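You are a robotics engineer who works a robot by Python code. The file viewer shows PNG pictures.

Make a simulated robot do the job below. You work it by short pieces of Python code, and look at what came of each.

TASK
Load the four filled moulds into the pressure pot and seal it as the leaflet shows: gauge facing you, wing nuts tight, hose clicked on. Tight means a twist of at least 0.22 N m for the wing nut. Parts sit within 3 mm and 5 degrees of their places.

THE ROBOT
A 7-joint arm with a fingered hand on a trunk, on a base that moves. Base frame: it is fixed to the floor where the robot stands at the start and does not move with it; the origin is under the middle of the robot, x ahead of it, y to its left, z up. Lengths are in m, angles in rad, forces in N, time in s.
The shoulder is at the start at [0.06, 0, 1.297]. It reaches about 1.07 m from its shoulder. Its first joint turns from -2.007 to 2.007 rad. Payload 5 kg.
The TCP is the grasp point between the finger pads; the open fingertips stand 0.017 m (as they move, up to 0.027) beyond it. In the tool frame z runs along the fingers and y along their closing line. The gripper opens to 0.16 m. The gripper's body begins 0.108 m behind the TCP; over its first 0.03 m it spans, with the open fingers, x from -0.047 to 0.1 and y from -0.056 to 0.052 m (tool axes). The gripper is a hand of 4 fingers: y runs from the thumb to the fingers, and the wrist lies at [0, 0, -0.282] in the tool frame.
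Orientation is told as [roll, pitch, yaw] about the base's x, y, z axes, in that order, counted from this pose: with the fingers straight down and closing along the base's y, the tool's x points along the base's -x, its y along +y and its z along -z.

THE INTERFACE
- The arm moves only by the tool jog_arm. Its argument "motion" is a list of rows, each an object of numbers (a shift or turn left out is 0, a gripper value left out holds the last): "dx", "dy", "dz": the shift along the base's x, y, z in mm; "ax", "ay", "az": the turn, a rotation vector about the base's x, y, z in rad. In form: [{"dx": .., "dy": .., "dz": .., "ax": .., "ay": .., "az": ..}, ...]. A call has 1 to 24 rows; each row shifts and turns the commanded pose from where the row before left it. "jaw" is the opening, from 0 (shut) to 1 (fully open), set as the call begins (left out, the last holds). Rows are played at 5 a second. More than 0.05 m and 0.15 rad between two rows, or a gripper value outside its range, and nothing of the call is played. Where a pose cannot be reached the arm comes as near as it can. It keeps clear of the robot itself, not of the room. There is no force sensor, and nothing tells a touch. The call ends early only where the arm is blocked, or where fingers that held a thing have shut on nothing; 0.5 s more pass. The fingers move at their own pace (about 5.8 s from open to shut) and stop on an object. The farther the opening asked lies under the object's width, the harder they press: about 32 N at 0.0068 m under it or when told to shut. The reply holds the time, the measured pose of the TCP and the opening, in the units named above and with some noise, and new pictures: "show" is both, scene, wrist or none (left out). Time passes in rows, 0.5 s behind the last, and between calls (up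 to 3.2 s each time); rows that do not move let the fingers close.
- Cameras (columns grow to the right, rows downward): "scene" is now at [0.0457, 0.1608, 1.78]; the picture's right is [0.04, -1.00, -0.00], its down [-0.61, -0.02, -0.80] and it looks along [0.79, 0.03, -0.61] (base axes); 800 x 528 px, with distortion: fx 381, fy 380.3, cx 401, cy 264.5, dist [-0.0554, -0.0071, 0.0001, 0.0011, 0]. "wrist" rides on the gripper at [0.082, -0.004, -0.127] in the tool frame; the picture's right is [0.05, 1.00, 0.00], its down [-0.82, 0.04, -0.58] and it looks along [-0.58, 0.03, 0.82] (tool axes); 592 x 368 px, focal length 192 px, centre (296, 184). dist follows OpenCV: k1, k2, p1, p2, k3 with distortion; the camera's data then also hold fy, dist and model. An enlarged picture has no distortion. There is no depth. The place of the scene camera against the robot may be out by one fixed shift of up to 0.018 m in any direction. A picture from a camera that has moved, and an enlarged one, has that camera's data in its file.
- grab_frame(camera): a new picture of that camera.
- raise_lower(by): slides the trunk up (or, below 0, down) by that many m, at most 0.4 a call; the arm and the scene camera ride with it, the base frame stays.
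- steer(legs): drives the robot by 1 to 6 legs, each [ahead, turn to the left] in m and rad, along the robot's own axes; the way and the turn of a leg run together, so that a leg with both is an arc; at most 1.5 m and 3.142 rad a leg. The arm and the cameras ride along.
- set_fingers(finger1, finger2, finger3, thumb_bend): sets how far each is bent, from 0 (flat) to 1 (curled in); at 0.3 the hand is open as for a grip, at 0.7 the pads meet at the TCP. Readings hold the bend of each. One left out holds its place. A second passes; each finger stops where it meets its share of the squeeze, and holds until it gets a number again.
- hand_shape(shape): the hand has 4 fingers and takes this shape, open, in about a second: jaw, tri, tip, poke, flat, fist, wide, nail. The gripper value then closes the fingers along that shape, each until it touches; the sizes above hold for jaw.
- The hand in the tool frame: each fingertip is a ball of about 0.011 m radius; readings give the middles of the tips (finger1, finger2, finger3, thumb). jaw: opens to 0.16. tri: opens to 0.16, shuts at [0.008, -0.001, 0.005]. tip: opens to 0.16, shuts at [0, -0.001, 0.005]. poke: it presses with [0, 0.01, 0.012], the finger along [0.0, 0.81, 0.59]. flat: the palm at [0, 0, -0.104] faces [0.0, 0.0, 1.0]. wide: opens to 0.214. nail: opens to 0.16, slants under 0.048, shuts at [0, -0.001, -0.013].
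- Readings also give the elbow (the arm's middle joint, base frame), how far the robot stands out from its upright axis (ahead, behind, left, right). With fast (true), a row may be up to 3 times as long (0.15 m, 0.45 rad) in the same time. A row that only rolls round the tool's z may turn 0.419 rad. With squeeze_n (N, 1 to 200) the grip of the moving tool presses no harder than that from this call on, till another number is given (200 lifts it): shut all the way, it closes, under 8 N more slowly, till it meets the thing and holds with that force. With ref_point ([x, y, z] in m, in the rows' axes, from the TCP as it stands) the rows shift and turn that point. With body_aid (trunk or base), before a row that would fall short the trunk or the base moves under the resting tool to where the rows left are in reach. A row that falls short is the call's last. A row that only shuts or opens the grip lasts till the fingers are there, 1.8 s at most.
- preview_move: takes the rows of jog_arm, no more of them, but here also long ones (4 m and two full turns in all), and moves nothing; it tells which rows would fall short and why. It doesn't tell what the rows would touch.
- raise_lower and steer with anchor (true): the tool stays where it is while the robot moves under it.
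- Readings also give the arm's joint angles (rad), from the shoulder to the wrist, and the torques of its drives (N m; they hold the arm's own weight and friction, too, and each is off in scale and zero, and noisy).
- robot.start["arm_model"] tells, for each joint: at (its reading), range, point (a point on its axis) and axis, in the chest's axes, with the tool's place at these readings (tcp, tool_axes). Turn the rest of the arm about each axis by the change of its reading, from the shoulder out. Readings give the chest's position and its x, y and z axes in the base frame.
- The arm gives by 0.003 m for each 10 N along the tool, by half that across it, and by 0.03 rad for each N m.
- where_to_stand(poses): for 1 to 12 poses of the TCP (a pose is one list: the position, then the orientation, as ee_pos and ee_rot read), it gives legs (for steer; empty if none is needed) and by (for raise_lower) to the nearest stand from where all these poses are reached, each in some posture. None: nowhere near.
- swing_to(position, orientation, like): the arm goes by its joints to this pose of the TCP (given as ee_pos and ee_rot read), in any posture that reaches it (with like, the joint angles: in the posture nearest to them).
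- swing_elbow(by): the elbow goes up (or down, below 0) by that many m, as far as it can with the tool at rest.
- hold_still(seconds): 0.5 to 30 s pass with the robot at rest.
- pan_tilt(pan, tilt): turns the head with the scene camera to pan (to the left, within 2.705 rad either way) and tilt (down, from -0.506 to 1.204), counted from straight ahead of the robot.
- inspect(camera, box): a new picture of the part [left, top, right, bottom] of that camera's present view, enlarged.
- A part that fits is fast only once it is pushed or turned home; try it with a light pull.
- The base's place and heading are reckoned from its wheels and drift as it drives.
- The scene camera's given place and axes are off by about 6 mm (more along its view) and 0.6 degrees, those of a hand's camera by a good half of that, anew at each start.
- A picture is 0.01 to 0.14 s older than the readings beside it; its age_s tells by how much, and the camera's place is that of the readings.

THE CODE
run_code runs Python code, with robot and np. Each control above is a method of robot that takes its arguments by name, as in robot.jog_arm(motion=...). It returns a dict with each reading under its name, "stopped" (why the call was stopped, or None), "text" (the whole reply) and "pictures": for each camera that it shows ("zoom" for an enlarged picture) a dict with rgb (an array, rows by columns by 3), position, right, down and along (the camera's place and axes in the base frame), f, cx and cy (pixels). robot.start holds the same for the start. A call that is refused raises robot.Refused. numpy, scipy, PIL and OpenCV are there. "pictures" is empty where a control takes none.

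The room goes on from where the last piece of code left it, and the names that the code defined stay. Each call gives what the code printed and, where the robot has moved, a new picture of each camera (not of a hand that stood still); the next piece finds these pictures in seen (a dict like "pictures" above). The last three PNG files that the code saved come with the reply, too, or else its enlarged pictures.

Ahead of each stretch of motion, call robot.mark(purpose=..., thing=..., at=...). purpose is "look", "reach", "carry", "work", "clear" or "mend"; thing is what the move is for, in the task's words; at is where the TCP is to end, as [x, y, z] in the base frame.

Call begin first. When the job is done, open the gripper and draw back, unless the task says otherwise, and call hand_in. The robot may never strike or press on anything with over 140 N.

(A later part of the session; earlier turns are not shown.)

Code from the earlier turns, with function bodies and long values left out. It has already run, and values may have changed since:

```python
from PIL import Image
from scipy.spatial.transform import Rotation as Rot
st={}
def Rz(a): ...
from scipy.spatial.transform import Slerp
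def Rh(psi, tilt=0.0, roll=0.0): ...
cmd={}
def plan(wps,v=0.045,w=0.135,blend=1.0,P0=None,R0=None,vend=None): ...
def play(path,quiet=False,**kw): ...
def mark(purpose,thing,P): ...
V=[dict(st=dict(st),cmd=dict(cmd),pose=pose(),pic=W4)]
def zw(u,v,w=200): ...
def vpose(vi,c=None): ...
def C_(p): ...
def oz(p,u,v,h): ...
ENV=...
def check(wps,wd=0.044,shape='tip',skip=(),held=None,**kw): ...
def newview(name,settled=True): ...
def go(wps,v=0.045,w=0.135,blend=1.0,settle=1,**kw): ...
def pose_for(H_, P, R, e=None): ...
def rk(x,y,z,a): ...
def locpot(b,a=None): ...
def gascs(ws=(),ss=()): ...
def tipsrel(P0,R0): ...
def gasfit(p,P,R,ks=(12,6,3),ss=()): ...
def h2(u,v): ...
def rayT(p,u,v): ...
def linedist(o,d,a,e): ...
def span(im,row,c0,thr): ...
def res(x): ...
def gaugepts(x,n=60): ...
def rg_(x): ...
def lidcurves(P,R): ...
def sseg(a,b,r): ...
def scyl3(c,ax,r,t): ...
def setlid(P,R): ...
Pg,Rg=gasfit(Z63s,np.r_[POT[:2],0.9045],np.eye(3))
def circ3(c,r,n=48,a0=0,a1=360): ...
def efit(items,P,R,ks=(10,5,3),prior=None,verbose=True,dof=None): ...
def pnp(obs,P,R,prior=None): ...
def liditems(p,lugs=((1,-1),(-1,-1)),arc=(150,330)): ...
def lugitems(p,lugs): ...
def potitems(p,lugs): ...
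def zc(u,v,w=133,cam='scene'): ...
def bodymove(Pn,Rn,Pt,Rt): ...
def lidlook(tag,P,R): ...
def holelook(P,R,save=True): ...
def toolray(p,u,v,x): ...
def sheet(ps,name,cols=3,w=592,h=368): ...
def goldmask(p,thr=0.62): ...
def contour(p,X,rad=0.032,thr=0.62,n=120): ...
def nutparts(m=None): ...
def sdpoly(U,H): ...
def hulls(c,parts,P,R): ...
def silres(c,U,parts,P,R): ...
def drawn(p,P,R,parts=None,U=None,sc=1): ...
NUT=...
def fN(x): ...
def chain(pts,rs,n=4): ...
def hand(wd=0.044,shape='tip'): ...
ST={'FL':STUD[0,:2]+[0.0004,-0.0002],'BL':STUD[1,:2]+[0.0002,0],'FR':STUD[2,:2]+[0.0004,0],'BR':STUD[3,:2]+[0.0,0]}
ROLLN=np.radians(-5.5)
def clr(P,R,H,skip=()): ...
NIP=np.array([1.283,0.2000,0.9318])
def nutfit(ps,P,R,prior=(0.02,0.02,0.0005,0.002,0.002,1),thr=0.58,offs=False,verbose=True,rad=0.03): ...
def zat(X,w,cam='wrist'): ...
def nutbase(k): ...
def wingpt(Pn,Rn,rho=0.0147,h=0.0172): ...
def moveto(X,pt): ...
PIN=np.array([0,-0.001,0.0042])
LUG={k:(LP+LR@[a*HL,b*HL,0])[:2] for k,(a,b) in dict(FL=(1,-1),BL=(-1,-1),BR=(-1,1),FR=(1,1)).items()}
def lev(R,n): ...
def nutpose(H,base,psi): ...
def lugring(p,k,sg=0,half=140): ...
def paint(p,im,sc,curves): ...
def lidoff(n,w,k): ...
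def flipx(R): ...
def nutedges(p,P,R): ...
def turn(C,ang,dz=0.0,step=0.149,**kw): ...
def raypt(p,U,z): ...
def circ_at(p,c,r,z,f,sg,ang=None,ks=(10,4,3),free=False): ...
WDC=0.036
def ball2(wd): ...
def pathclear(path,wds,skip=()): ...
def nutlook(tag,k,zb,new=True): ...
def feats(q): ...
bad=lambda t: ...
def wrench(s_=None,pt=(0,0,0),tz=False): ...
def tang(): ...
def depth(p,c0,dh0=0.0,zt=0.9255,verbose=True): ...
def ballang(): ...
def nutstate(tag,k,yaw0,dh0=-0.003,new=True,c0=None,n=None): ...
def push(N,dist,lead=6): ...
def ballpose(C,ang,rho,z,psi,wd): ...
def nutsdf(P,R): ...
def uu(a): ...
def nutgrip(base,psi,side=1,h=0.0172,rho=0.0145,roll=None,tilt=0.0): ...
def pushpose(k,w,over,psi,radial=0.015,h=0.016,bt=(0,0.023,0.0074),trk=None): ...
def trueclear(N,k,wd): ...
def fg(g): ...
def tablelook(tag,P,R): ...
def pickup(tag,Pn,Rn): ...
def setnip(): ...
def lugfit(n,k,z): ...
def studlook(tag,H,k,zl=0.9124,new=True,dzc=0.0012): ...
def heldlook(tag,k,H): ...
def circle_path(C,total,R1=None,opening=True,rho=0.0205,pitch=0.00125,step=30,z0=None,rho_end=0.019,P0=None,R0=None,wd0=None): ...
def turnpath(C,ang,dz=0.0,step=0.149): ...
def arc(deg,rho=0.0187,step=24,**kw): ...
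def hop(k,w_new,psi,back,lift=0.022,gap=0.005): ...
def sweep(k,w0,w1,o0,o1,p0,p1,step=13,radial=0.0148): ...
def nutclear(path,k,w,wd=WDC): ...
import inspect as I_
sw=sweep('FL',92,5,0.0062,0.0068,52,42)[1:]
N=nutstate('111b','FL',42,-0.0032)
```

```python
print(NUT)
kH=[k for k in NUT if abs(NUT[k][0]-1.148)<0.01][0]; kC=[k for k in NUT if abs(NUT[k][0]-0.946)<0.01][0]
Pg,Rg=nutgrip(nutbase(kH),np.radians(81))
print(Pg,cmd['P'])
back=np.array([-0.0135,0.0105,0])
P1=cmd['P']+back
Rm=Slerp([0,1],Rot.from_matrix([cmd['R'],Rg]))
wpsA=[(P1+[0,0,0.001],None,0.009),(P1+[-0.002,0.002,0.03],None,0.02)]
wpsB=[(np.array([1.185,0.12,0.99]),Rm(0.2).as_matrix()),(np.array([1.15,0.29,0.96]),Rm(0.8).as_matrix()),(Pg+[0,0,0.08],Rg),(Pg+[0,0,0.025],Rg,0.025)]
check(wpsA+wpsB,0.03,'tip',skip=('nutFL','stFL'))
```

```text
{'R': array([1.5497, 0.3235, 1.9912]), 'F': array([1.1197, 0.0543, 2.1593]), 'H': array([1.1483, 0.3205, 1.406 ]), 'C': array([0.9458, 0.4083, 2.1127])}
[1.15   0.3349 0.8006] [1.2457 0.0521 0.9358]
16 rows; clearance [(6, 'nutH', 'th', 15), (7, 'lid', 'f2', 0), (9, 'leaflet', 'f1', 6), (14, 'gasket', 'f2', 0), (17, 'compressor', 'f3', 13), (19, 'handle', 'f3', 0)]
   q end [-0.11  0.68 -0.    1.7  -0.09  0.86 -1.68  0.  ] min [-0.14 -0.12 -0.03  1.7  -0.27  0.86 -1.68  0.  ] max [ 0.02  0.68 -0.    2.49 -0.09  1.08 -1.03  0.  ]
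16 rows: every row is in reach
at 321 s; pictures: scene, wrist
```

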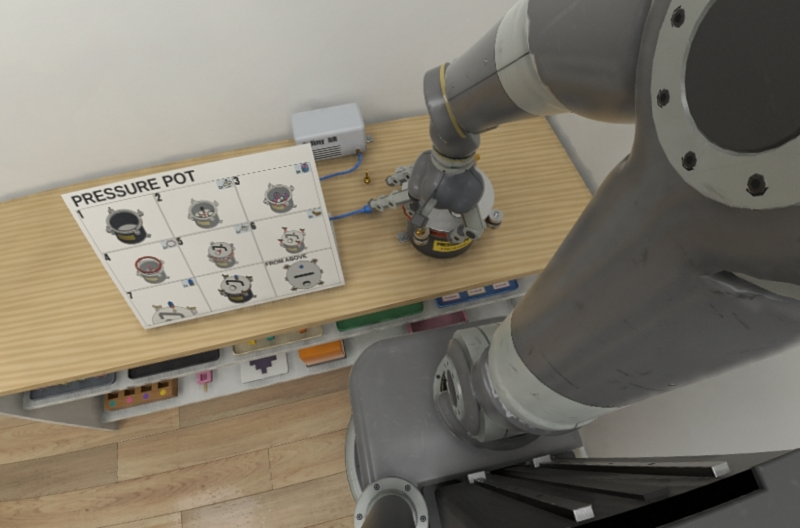

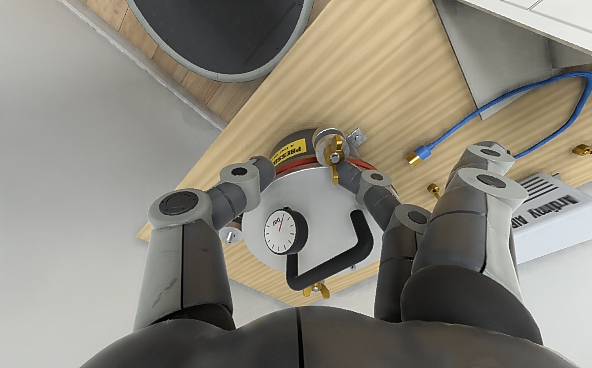

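```python
wpsB=[(np.array([1.22,0.12,1.0]),Rm(0.2).as_matrix()),(np.array([1.185,0.28,0.975]),Rm(0.8).as_matrix()),(Pg+[0,-0.004,0.085],Rg),(Pg+[0,0,0.025],Rg,0.025)]
check(wpsA+wpsB,0.03,'tip',skip=('nutFL','stFL'))
path=plan(wpsA+wpsB)
mark('clear','wing nut',path[3][0]); play(path[:4],quiet=True)
mark('reach','wing nut',Pg); play(path[4:]+[path[-1]],jaw=0.11)
Pn,Rn,n=tablelook('112',nutbase('H'),Rz(NUT['H'][2]))
```

```text
16 rows; clearance [(6, 'nutH', 'th', 15), (7, 'lid', 'f2', 0), (14, 'gasket', 'f2', 0), (14, 'handle', 'th', 6), (17, 'compressor', 'f3', 14), (19, 'gauge', 'th', 4)]
   q end [-0.12  0.68 -0.01  1.7  -0.08  0.87 -1.68  0.  ] min [-0.12 -0.12 -0.03  1.7  -0.27  0.87 -1.69  0.  ] max [ 0.02  0.68 -0.01  2.49 -0.08  1.11 -1.03  0.  ]
16 rows: every row is in reach
t 325.8 stop None | cmd [1.15   0.3349 0.8256] fk-cmd [-1.  -1.1 -0.3] ee-cmd [-2.4 -0.8  0.7] rot err [-0.004  0.     0.001] w 0.0182
   q [-0.035, 0.682, 0.103, 1.702, -0.183, 0.864, -1.602] tau [-2.02, -23.93, -0.76, -10.57, -0.01, -0.09, 0.02] chest z 1.087 elbow [1.21  0.032 1.361]
cam-derived minus cmd [-2.4 -0.3  1.6] [-0.0007  0.0006  0.0042] readings minus cmd [-1.7 -1.   0.2] [-0.0035  0.0001  0.001 ]
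nut [1.147  0.3204 0.7787] yaw 80.6 normal [ 0.001 -0.   ] 85/160
[[-0.0002, 0.0188, 0.0066], [-0.0003, -0.0208, 0.0038]] err [-1.9 -0.7  0.7] wing point in tool [-0.0011 -0.0041  0.0301]
at 326 s; pictures: scene, wrist, o.png
```

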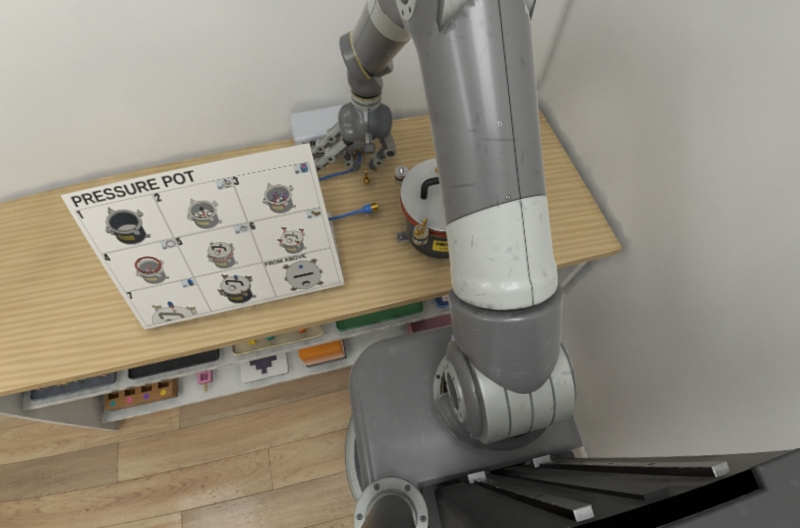

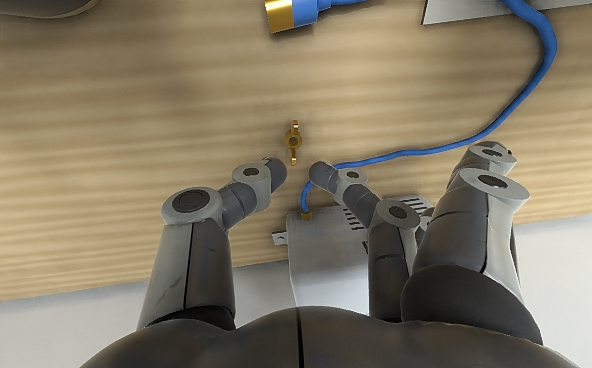

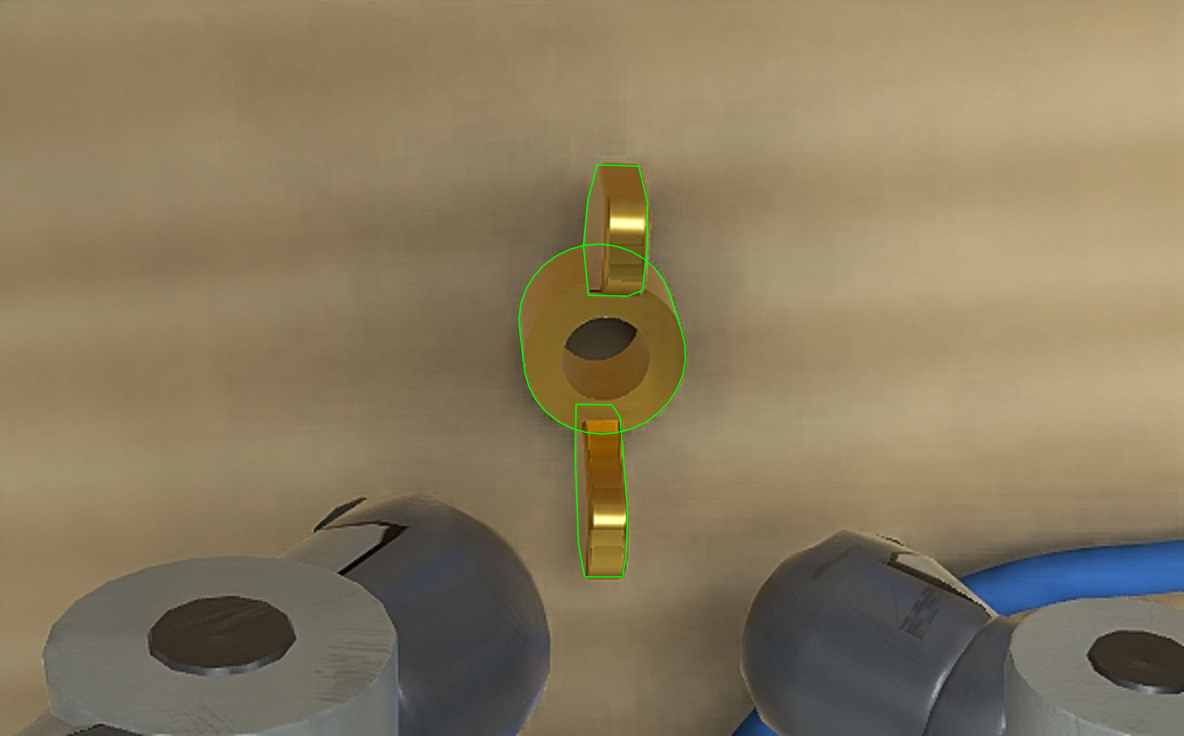

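```python
Zc1=zw(293,40,60); Zcomp=zw(330,240,160); Zs1=zc(367,208,45); Zs2=zat(np.r_[ST['FL'],0.92],60,'scene'); Zs3=zc(335,150,130)
W112=seen['wrist']; vi112=len(V)-1
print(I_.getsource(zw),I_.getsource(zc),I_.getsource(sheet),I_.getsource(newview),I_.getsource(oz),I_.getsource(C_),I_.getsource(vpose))
Image.fromarray(Zc1['rgb']).save('a.png');Image.fromarray(Zs1['rgb']).save('b.png');Image.fromarray(Zs2['rgb']).save('c.png')
```

```text
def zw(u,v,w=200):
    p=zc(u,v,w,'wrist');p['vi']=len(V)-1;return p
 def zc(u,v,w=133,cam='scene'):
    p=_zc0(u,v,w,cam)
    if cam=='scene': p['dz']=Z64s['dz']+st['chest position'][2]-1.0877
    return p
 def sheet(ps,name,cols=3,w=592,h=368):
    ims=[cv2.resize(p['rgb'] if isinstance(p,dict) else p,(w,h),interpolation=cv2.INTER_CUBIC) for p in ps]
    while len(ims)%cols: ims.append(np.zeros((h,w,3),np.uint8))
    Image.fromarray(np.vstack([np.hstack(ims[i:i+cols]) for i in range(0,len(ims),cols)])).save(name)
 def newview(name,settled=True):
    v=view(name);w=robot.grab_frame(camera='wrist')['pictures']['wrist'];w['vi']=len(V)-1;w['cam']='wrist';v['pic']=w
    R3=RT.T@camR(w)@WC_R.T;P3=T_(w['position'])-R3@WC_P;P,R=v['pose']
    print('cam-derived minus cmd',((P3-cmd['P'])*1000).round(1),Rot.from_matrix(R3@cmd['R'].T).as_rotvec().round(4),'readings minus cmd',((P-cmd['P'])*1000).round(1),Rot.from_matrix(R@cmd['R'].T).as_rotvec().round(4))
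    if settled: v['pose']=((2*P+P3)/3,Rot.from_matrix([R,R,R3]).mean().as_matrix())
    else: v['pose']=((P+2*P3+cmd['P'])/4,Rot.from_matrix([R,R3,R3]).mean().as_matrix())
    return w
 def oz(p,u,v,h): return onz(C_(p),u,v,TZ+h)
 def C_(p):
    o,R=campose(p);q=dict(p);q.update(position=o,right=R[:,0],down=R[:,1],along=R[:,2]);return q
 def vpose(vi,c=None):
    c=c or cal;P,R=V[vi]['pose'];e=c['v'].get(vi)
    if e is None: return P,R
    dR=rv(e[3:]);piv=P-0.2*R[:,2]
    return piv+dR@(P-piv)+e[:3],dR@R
at 326 s; pictures: a.png, b.png, c.png
```

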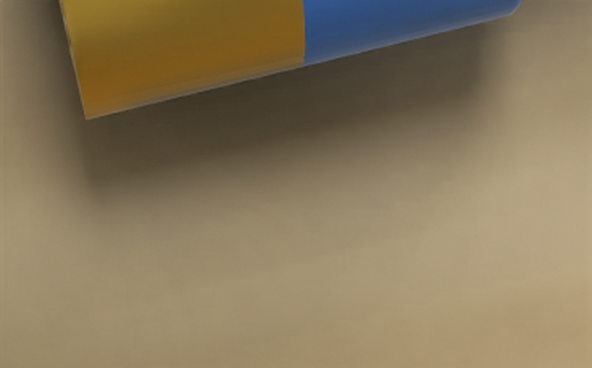

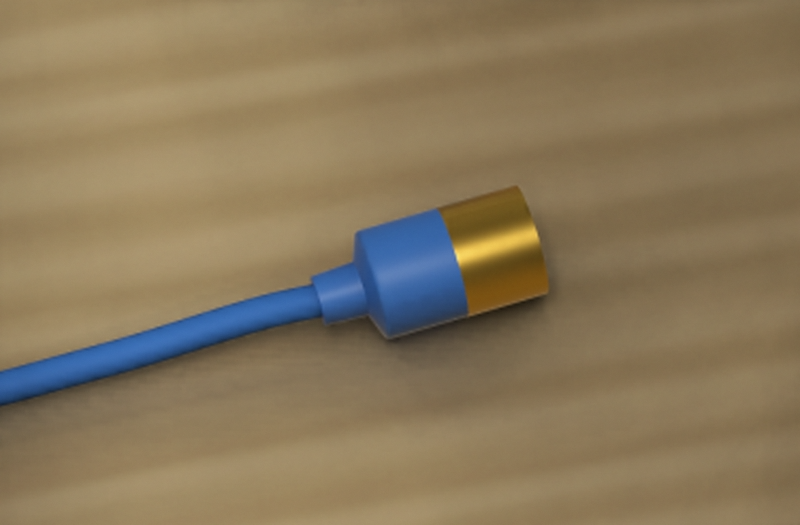

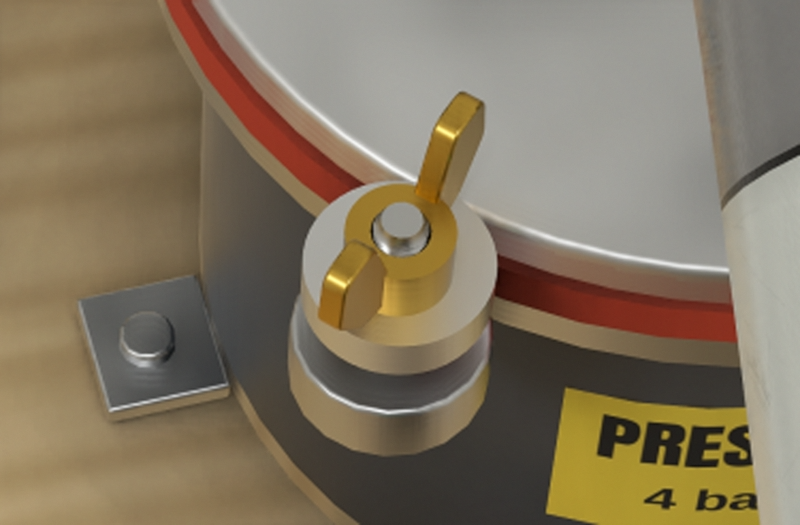

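```python
mark('reach','wing nut',Pg)
Pn,Rn,H3,n=pickup('113',Pn,Rn)
print(H3[0].round(4),H3[1].round(3),st['fingertips'])
```

```text
t 327.2 stop None | cmd [1.1507 0.3354 0.8001] fk-cmd [ 0.1 -0.6  0.9] ee-cmd [-0.8 -1.   0.5] rot err [-0.001 -0.001  0.002] w 0.0183
   q [-0.031, 0.724, 0.105, 1.703, -0.175, 0.81, -1.59] tau [-2.11, -22.7, -0.94, -9.21, -0.09, 0.11, 0.21] chest z 1.087 elbow [1.216 0.044 1.354]
cam-derived minus cmd [-0.9 -1.4  0.2] [-0.001   0.0001  0.0048] readings minus cmd [-0.4 -0.8  0.7] [-0.0008 -0.0008  0.002 ]
nut [1.1473 0.3203 0.778 ] yaw 80.6 normal [ 0.001 -0.   ] 94/160
[[-0.0002, 0.0188, 0.0066], [-0.0003, -0.0208, 0.0038]] err [-0.5 -1.   0.5] wing point in tool [-0.0004 -0.      0.0055]
t 328.7 w 0.0002 None tips [[0.0306, 0.1121, -0.0058], [-0.0004, 0.01, 0.0054], [-0.0295, 0.1067, -0.0004], [-0.0001, -0.0136, 0.0043]] [0.12, 0.7, 0.15, 0.7]
cam-derived minus cmd [-0.5 -1.8 -0.2] [-0.002  -0.0007  0.0047] readings minus cmd [-0.2 -1.   0.5] [-0.001  -0.0018  0.0021]
nut [1.1475 0.3207 0.7779] yaw 79.6 normal [ 0.007 -0.024] 97/160
[ 0.0137 -0.0013  0.0225] [[ 0.999  0.027  0.024]
 [ 0.025 -0.996  0.084]
 [ 0.026 -0.083 -0.996]] [[0.0306, 0.1121, -0.0058], [-0.0004, 0.01, 0.0054], [-0.0295, 0.1067, -0.0004], [-0.0001, -0.0136, 0.0043]]
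at 329 s; pictures: scene, wrist, o.png
```

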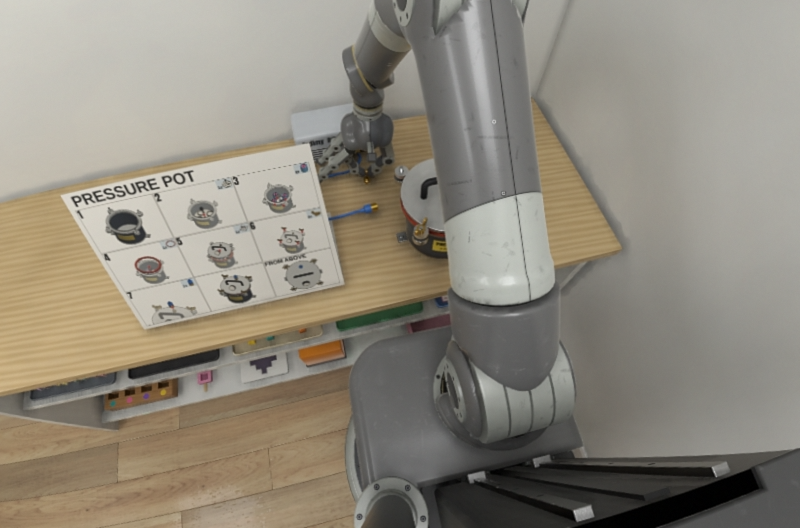

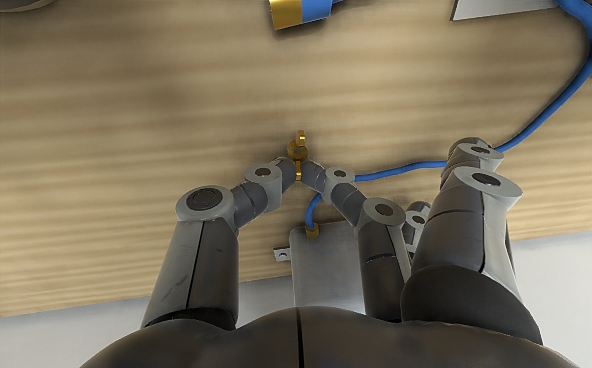

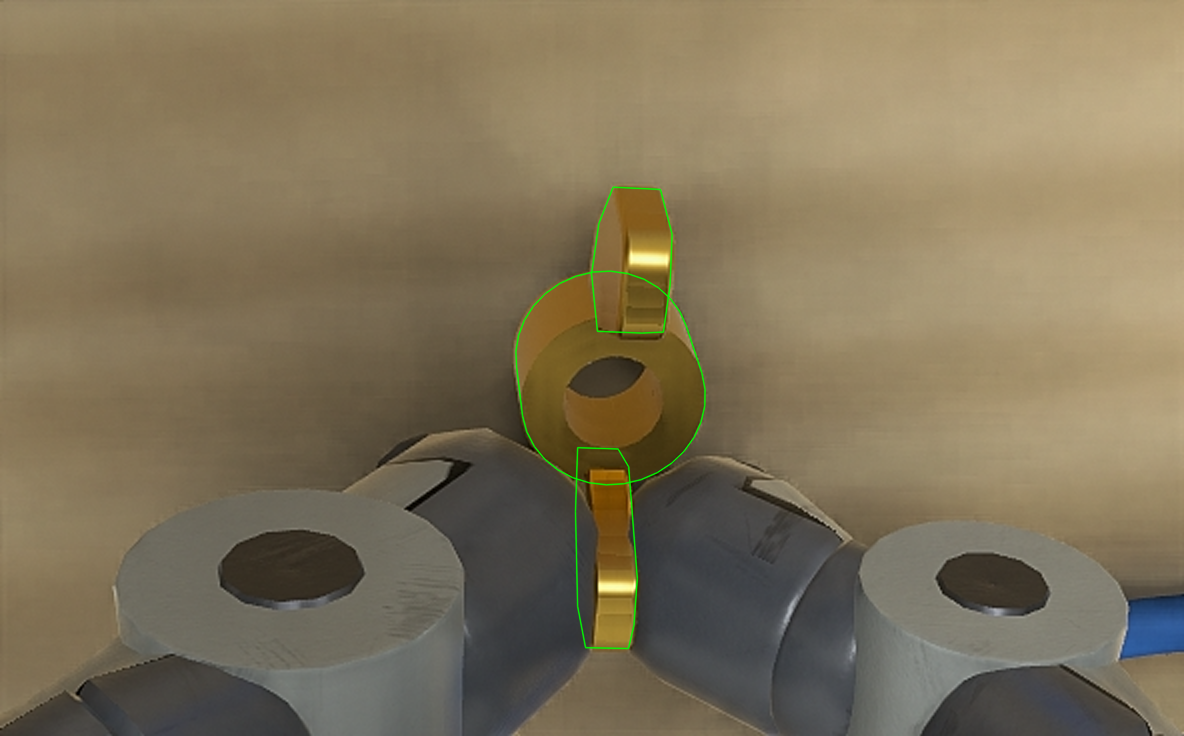

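```python
ENV.pop('nutH',None)
Pt,Rt=nutpose(H3,np.r_[ST['BL']+[0.0012,0.0006],0.9255+0.0085],np.radians(15))
Rm=Slerp([0,1],Rot.from_matrix([cmd['R'],Rt]))
P0=cmd['P'].copy()
wps=[(P0+[0,0,0.016],None,0.008),(P0+[0,-0.006,0.08],None,0.03),(np.array([1.165,0.30,0.965]),Rm(0.3).as_matrix(),0.04),(Pt+[-0.004,0.006,0.025],Rm(0.93).as_matrix(),0.04),(Pt,Rt,0.013)]
check(wps,0.0,'droop')
# rehearsal of circle
Pe,Re=nutpose(H3,np.r_[ST['BL'],0.9175],np.radians(-35))
for ps in(-25,-35,-45,-55):
    path,wds,th0=circle_path(ST['BL'],500,R1=Rh(np.radians(ps),0,0),P0=Pe,R0=Re,z0=0.9361); print(ps,end=' '); pathclear(path,wds,skip=('stBL',))
    path,wds,th0=circle_path(ST['BL'],500,R1=Rh(np.radians(ps),0,0),P0=Pe,R0=Re,z0=0.931); print(ps,end=' '); pathclear(path,wds,skip=('stBL',))
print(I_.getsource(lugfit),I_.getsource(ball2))
```

```text
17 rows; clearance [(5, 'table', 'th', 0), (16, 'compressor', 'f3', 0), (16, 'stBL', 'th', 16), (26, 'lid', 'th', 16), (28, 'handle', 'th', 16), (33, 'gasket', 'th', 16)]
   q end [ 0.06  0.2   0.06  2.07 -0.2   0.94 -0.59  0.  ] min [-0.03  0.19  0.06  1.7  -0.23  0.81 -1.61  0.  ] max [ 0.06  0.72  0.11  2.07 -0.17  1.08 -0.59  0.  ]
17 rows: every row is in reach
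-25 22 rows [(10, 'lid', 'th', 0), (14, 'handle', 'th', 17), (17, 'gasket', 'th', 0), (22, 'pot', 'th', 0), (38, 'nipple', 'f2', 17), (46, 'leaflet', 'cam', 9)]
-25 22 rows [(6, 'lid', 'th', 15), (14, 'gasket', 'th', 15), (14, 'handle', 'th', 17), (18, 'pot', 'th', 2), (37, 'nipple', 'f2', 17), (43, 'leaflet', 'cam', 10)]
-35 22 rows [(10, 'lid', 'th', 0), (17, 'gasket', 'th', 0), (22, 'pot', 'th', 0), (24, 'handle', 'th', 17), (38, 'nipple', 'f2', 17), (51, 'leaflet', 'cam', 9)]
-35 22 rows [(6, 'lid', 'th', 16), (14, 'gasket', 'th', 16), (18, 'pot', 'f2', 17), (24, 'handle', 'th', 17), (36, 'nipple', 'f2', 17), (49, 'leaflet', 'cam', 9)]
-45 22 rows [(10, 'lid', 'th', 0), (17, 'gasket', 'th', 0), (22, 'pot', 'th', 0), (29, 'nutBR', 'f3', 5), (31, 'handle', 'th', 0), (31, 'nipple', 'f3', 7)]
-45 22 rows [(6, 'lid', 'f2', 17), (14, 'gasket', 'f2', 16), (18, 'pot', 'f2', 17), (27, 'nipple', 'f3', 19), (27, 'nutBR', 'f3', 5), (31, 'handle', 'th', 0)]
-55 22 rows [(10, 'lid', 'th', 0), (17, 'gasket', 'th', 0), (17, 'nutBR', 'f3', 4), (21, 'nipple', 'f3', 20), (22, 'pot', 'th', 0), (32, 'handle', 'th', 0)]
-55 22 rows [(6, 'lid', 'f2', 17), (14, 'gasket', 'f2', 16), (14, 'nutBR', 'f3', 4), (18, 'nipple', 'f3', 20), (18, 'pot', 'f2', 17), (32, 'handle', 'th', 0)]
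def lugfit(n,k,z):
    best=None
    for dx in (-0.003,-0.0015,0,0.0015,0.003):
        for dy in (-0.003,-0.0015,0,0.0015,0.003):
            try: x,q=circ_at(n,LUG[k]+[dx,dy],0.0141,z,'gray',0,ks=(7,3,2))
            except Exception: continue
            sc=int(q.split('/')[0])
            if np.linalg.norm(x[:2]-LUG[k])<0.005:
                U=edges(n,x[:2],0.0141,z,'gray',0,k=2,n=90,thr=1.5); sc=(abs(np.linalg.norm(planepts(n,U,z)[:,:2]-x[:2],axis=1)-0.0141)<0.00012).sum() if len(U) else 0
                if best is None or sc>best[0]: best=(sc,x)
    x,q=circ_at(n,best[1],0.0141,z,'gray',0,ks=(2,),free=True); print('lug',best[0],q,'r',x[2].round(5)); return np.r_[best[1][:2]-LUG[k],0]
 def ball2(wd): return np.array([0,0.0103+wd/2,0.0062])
at 329 s; pictures: scene, wrist
```

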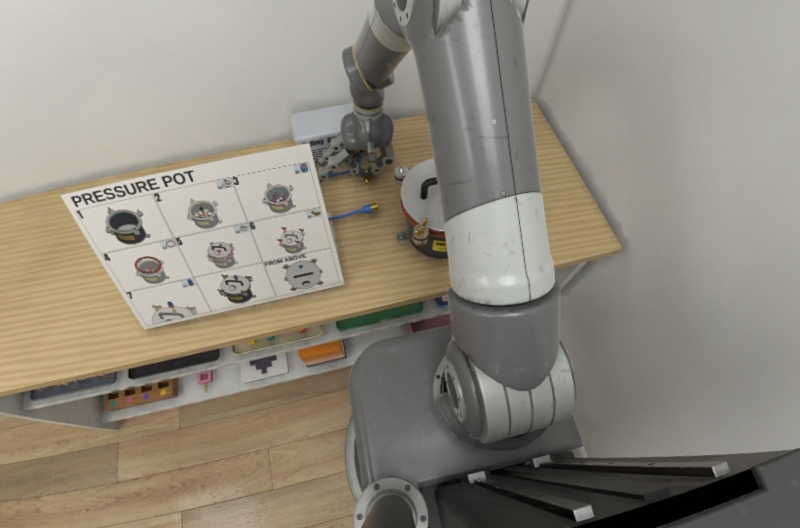

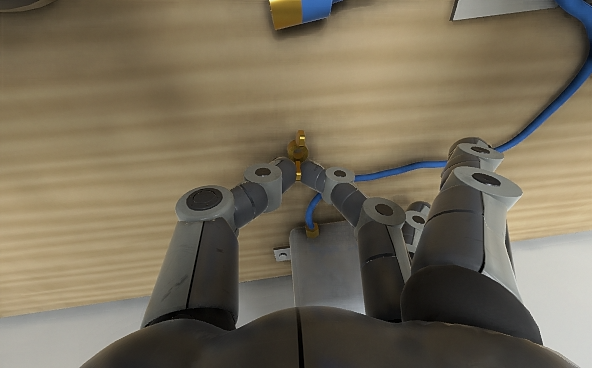

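```python
mark('carry','wing nut',Pt+[0,0,-0.0165]); go(wps)
Pc,Rc,n,s=studlook('114',H3,'BL')
```

```text
t 332.6 stop None | cmd [1.2245 0.2208 0.9562] fk-cmd [-1.7 -2.8 -0.8] ee-cmd [-2.3 -2.9 -0.9] rot err [0.001 0.001 0.002] w 0.0002
   q [-0.101, 0.194, -0.113, 2.079, -0.147, 0.932, -0.628] tau [-1.09, -15.23, -2.02, -11.57, -0.05, -0.25, 0.04] chest z 1.087 elbow [ 1.215 -0.129  1.461]
cam-derived minus cmd [-2.  -2.  -1.2] [0.0014 0.0013 0.0043] readings minus cmd [-2.  -2.8 -0.9] [0.0009 0.0009 0.0018]
lug 56 63/63 r 0.0141
carried [1.2086 0.2151 0.933 ] [ 0.001 -0.001] off [ 1.9 -0.3  1.2] => nut-stud [-2.7 -1.7  6.3] F [0.1 0.1 0.7]
at 333 s; pictures: scene, wrist, o.png, o2.png
```

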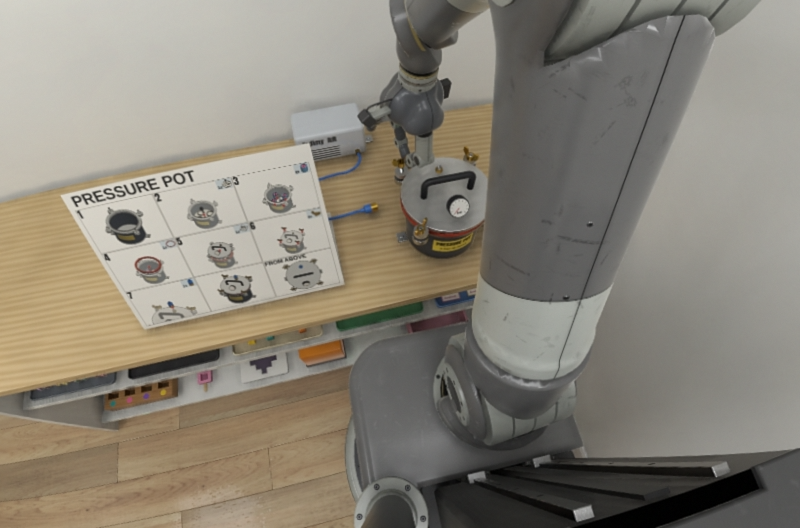

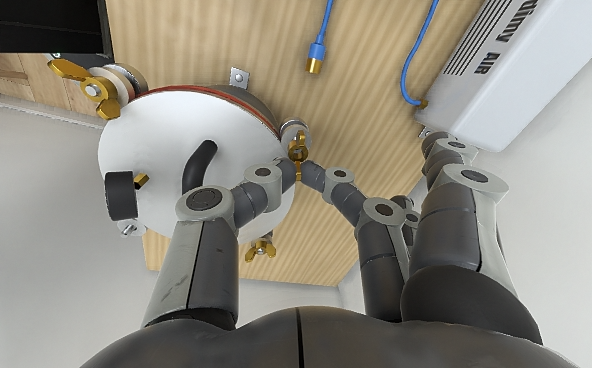

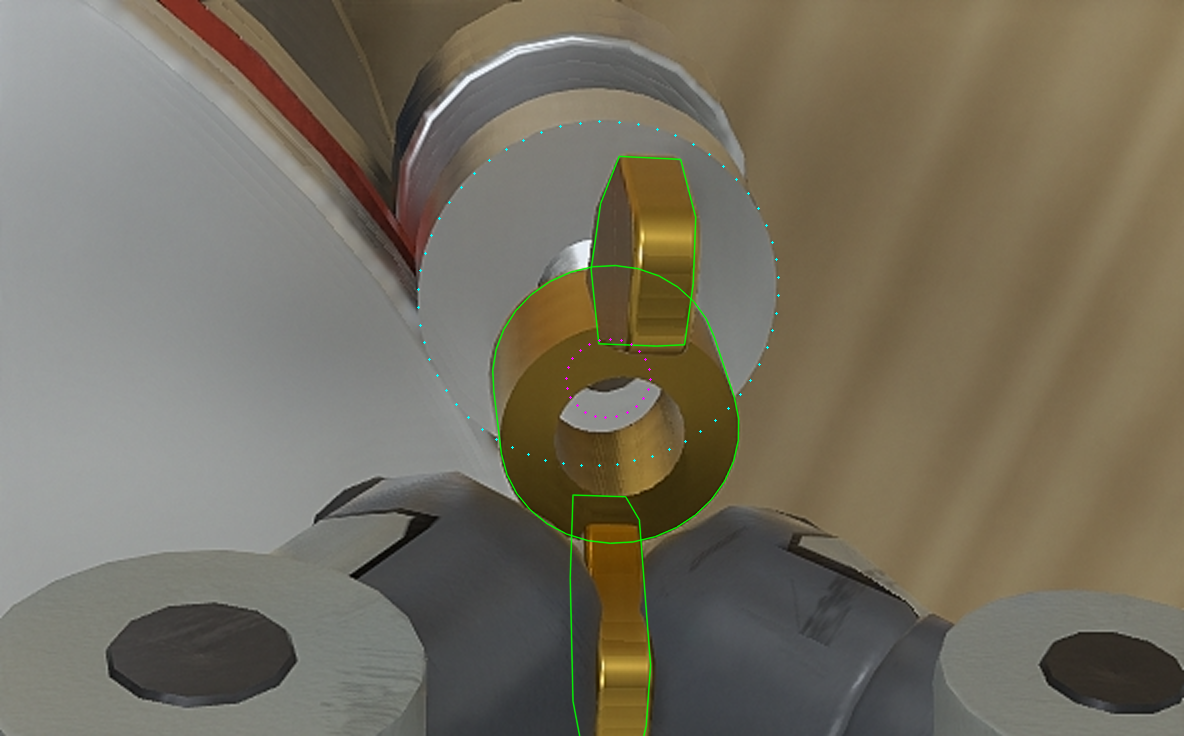

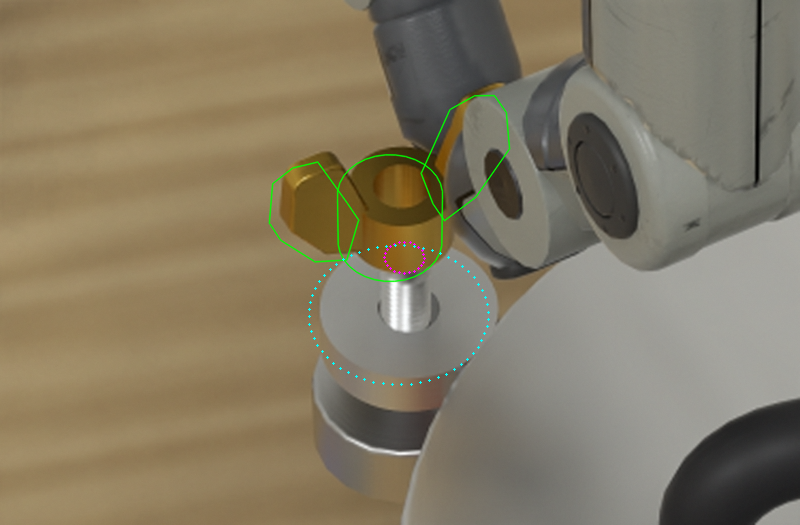

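```python
print(LUG)
x,q=circ_at(s,LUG['BL']+[0.0015,0.0008],0.0141,0.9124,'gray',0,ks=(6,3,2)); print(x,q,x[:2]-LUG['BL'])
LUG['BL']=np.array(x[:2])
Pc,Rc,n,s=studlook('114',H3,'BL',new=False)
Znip=zat(NIP,45,'scene'); Zbr=zat(np.r_[ST['BR'],0.92],45,'scene'); Zc2=zw(316,58,60); Zfl=zw(95,88,110)
sheet([Znip,Zbr,Zc2,Zfl],'a.png',2,800,528)
```

```text
{'FL': array([1.2088, 0.0689]), 'BL': array([1.2086, 0.2173]), 'BR': array([1.357 , 0.2175]), 'FR': array([1.3572, 0.0691])}
[1.2105 0.218  0.0141] 62/62 [0.0019 0.0007]
lug 57 65/65 r 0.0141
carried [1.2086 0.2151 0.933 ] [ 0.001 -0.001] off [ 0.  -1.   1.2] => nut-stud [-0.8 -1.   6.3] F [0.1 0.1 0.7]
at 333 s; pictures: o.png, o2.png, a.png
```

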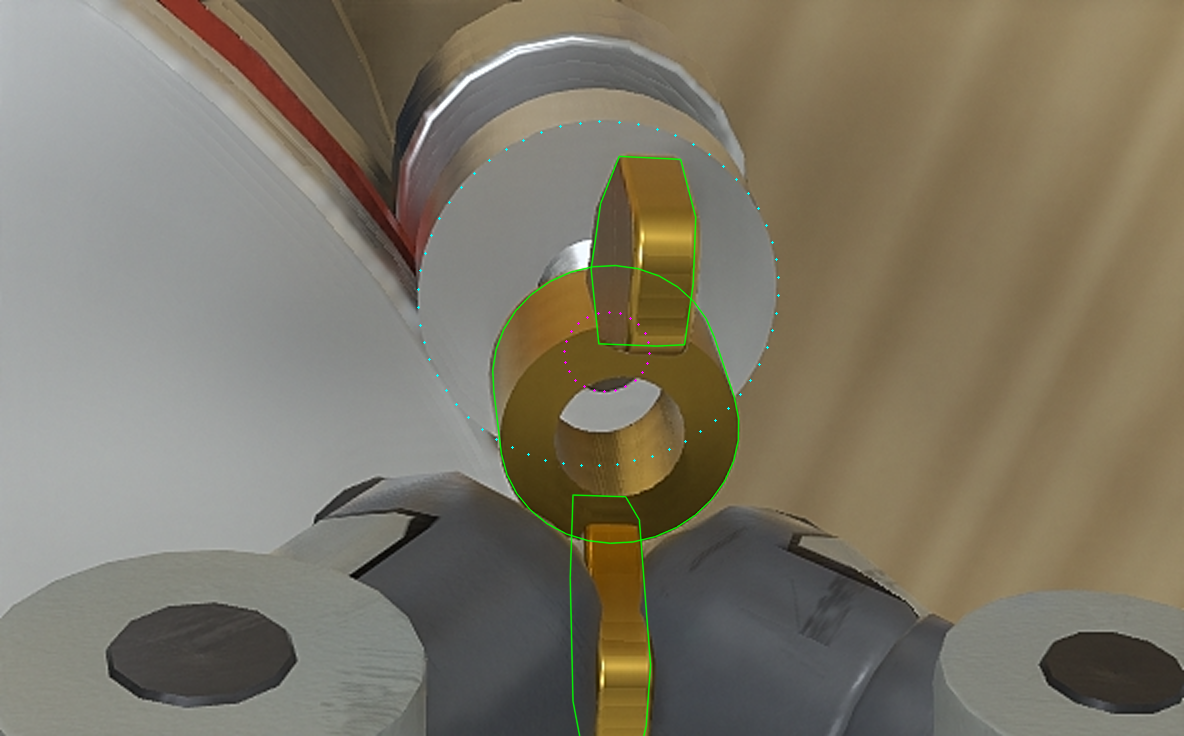

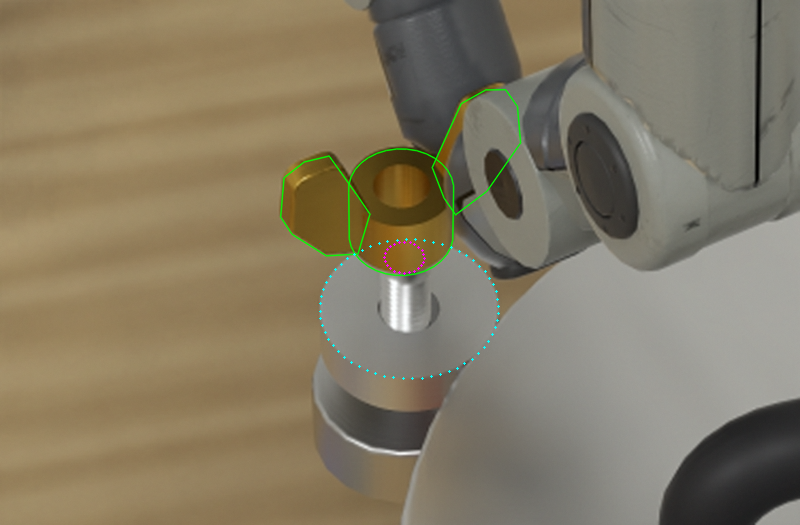

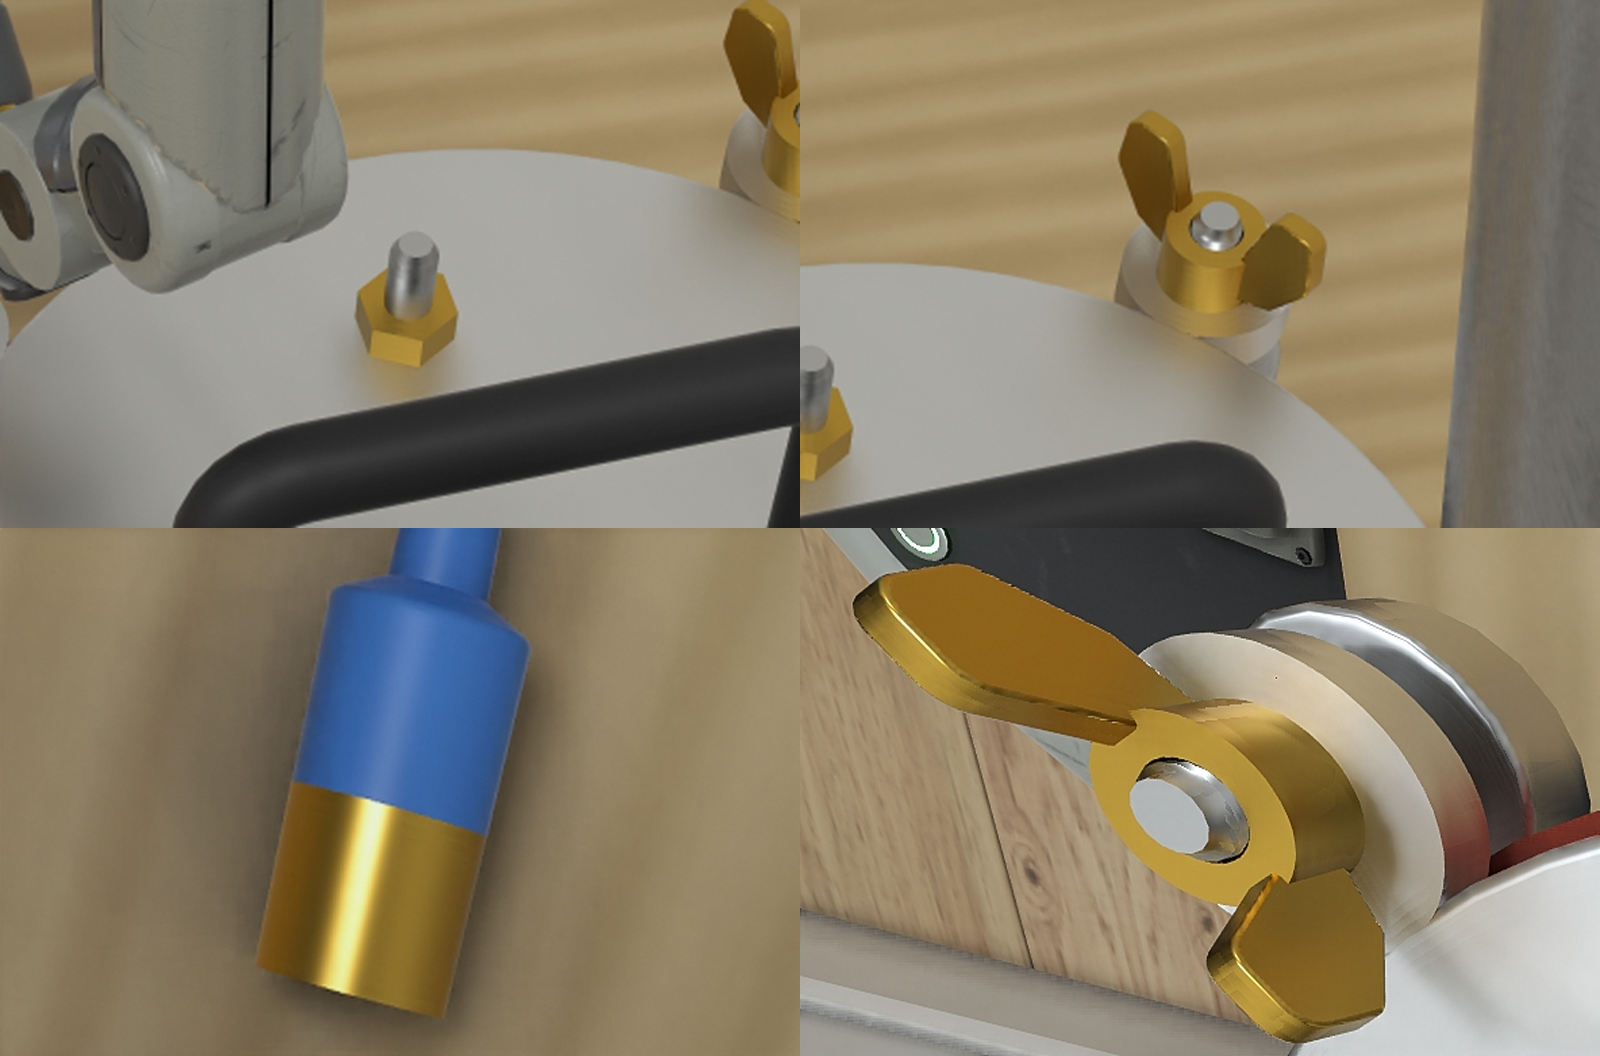

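```python
go([(cmd['P']+[0.0007,0.0008,-0.0052],None,0.005)],settle=0)
Pc,Rc,n,s=studlook('115',H3,'BL')
e=Pc-np.r_[ST['BL'],0.9255]
if np.linalg.norm(e[:2])<0.0012:
    go([(cmd['P']+[-0.7*e[0],-0.7*e[1],-0.002],None,0.004),(cmd['P']+[-0.7*e[0],-0.7*e[1],-e[2]-0.009],None,0.004)],settle=0)
    N=heldlook('116','BL',H3)
```

```text
t 333.6 stop None | cmd [1.2252 0.2216 0.951 ] fk-cmd [-1.  -1.1 -1.1] ee-cmd [-1.1 -2.6 -0.5] rot err [0.002 0.001 0.004] w 0.0002
   q [-0.098, 0.208, -0.113, 2.077, -0.14, 0.918, -0.632] tau [-1.26, -14.65, -2.08, -11.68, 0.01, -0.33, 0.14] chest z 1.087 elbow [ 1.214 -0.122  1.46 ]
cam-derived minus cmd [-1.2 -1.1 -1. ] [0.0027 0.0005 0.0059] readings minus cmd [-1.1 -1.8 -0.8] [0.0019 0.0013 0.0036]
lug 48 62/62 r 0.014
carried [1.2102 0.2168 0.9279] [ 0.001 -0.002] off [ 0.3 -1.2  1.2] => nut-stud [0.5 1.  1.2] F [-0.1  0.8 -0.7]
t 334.6 stop None | cmd [1.2249 0.2209 0.9408] fk-cmd [-0.5 -2.1 -0.6] ee-cmd [-2.  -1.7 -0.1] rot err [0.    0.001 0.003] w 0.0002
   q [-0.096, 0.22, -0.112, 2.091, -0.126, 0.888, -0.628] tau [-1.5, -13.79, -3.13, -11.01, -0.36, -0.32, 0.15] chest z 1.087 elbow [ 1.213 -0.12   1.456]
cam-derived minus cmd [-1.4 -1.1 -0.6] [0.0003 0.0009 0.0043] readings minus cmd [-1.3 -1.9 -0.3] [0.0003 0.0008 0.0034]
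hub 0.0081 89/89 78/78 stud 90/90 hub top over stud top 2.36 mm
nut [1.2097 0.2167 0.9173] yaw -167.3 normal [-0. -0.] 48/160
ball h 0.0185 rho 0.0170 ang 48 radial 0.0139 behind 0.0098 F [ 1.4  0.4 -2.3] twist 0.002 f2 [-0.0004, 0.01, 0.0054] stud off [ 0.3 -0.2]
at 335 s; pictures: scene, wrist, o2.png, o.png
```

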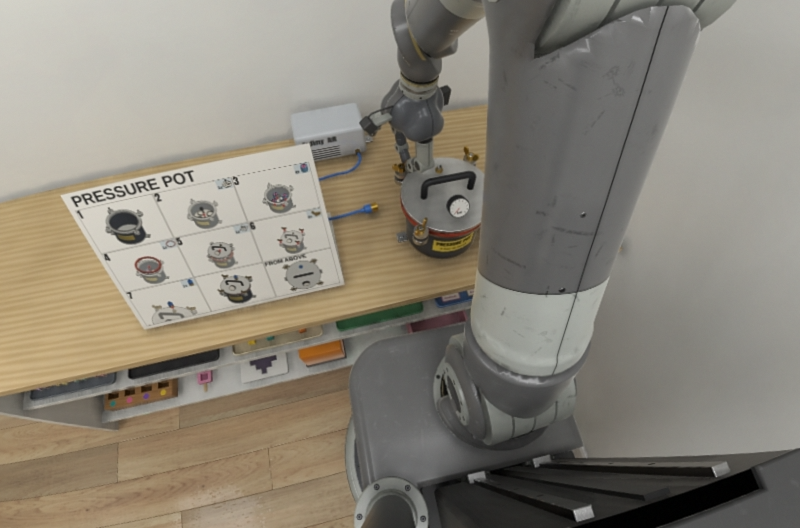

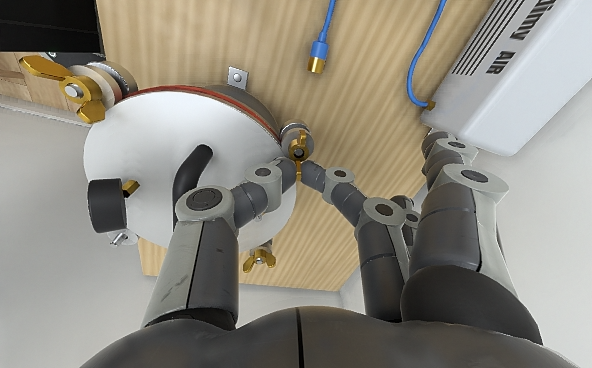

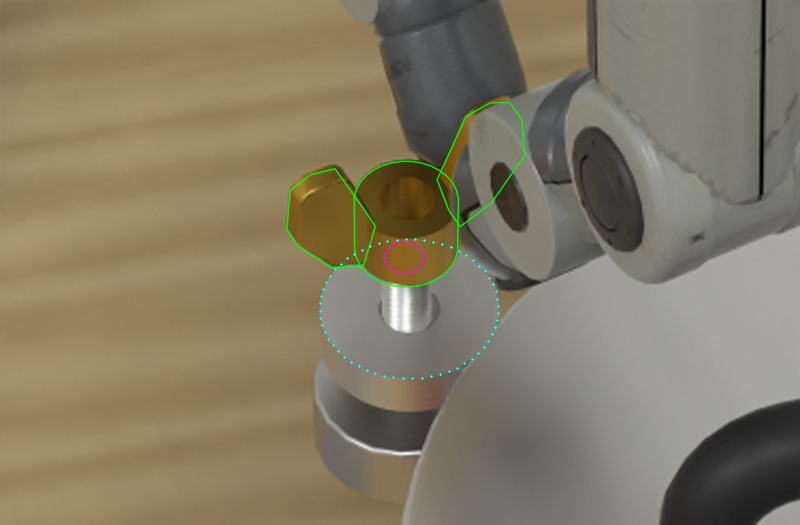

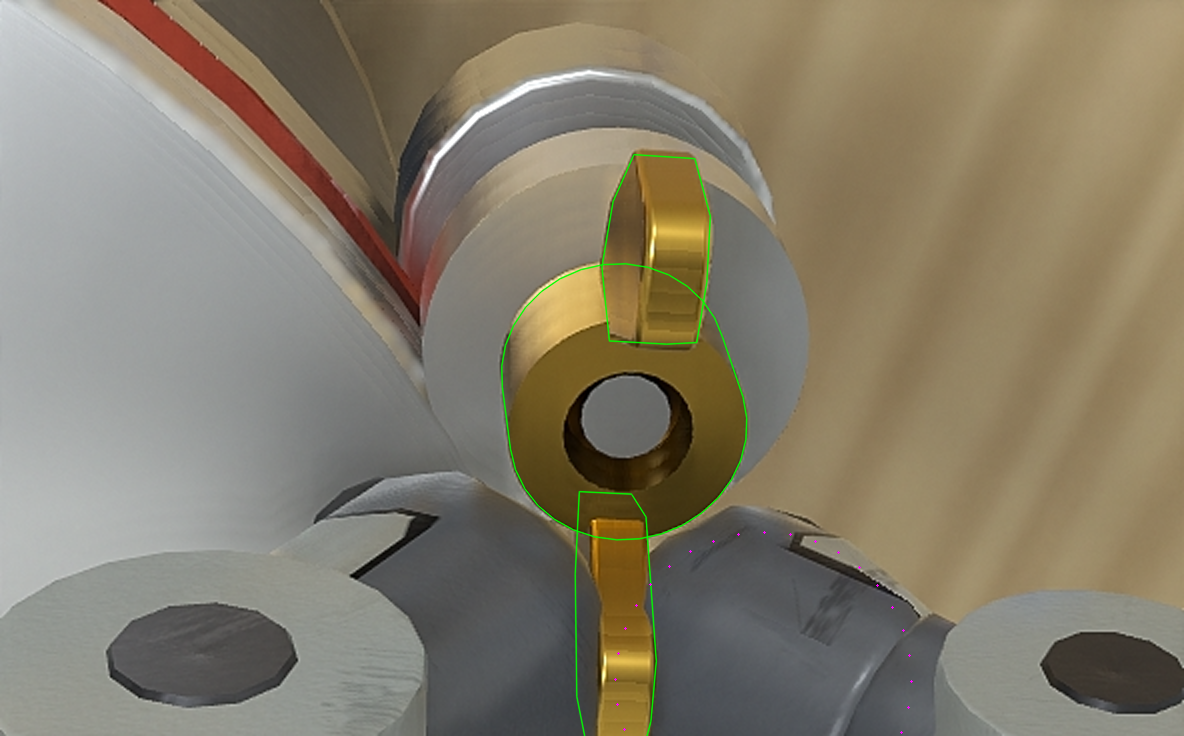

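```python
C=cmd['P']+cmd['R']@H3[0]; print(C[:2]-ST['BL'])
tp=turnpath(C,np.radians(51),dz=-0.0005)
mark('work','wing nut',tp[-1][0]); play(tp)
N=heldlook('117','BL',H3)
```

```text
[0.0016 0.0007]
t 336.3 stop None | cmd [1.2222 0.2089 0.9403] fk-cmd [-1.2 -1.1  0.7] ee-cmd [-0.5 -0.8 -0.3] rot err [ 0.005  0.001 -0.001] w 0.0002
   q [-0.272, 0.19, -0.241, 2.135, -0.199, 0.855, 0.382] tau [-2.3, -13.49, -2.98, -11.16, -0.5, -0.17, 0.11] chest z 1.087 elbow [ 1.201 -0.132  1.461]
cam-derived minus cmd [ 1.4 -2.3  0.2] [ 0.0029 -0.001   0.0016] readings minus cmd [-0.8 -1.   0.2] [ 0.0053  0.0011 -0.0013]
hub 0.0081 90/90 75/75 stud 90/90 hub top over stud top 1.73 mm
nut [1.2109 0.2154 0.9173] yaw 147.3 normal [-0. -0.] 31/160
ball h 0.0187 rho 0.0176 ang 1 radial 0.0145 behind 0.0098 F [ 1.  -0.4  0. ] twist -0.000 f2 [-0.0004, 0.01, 0.0054] stud off [ 1.5 -1.6]
at 336 s; pictures: scene, wrist, o.png
```

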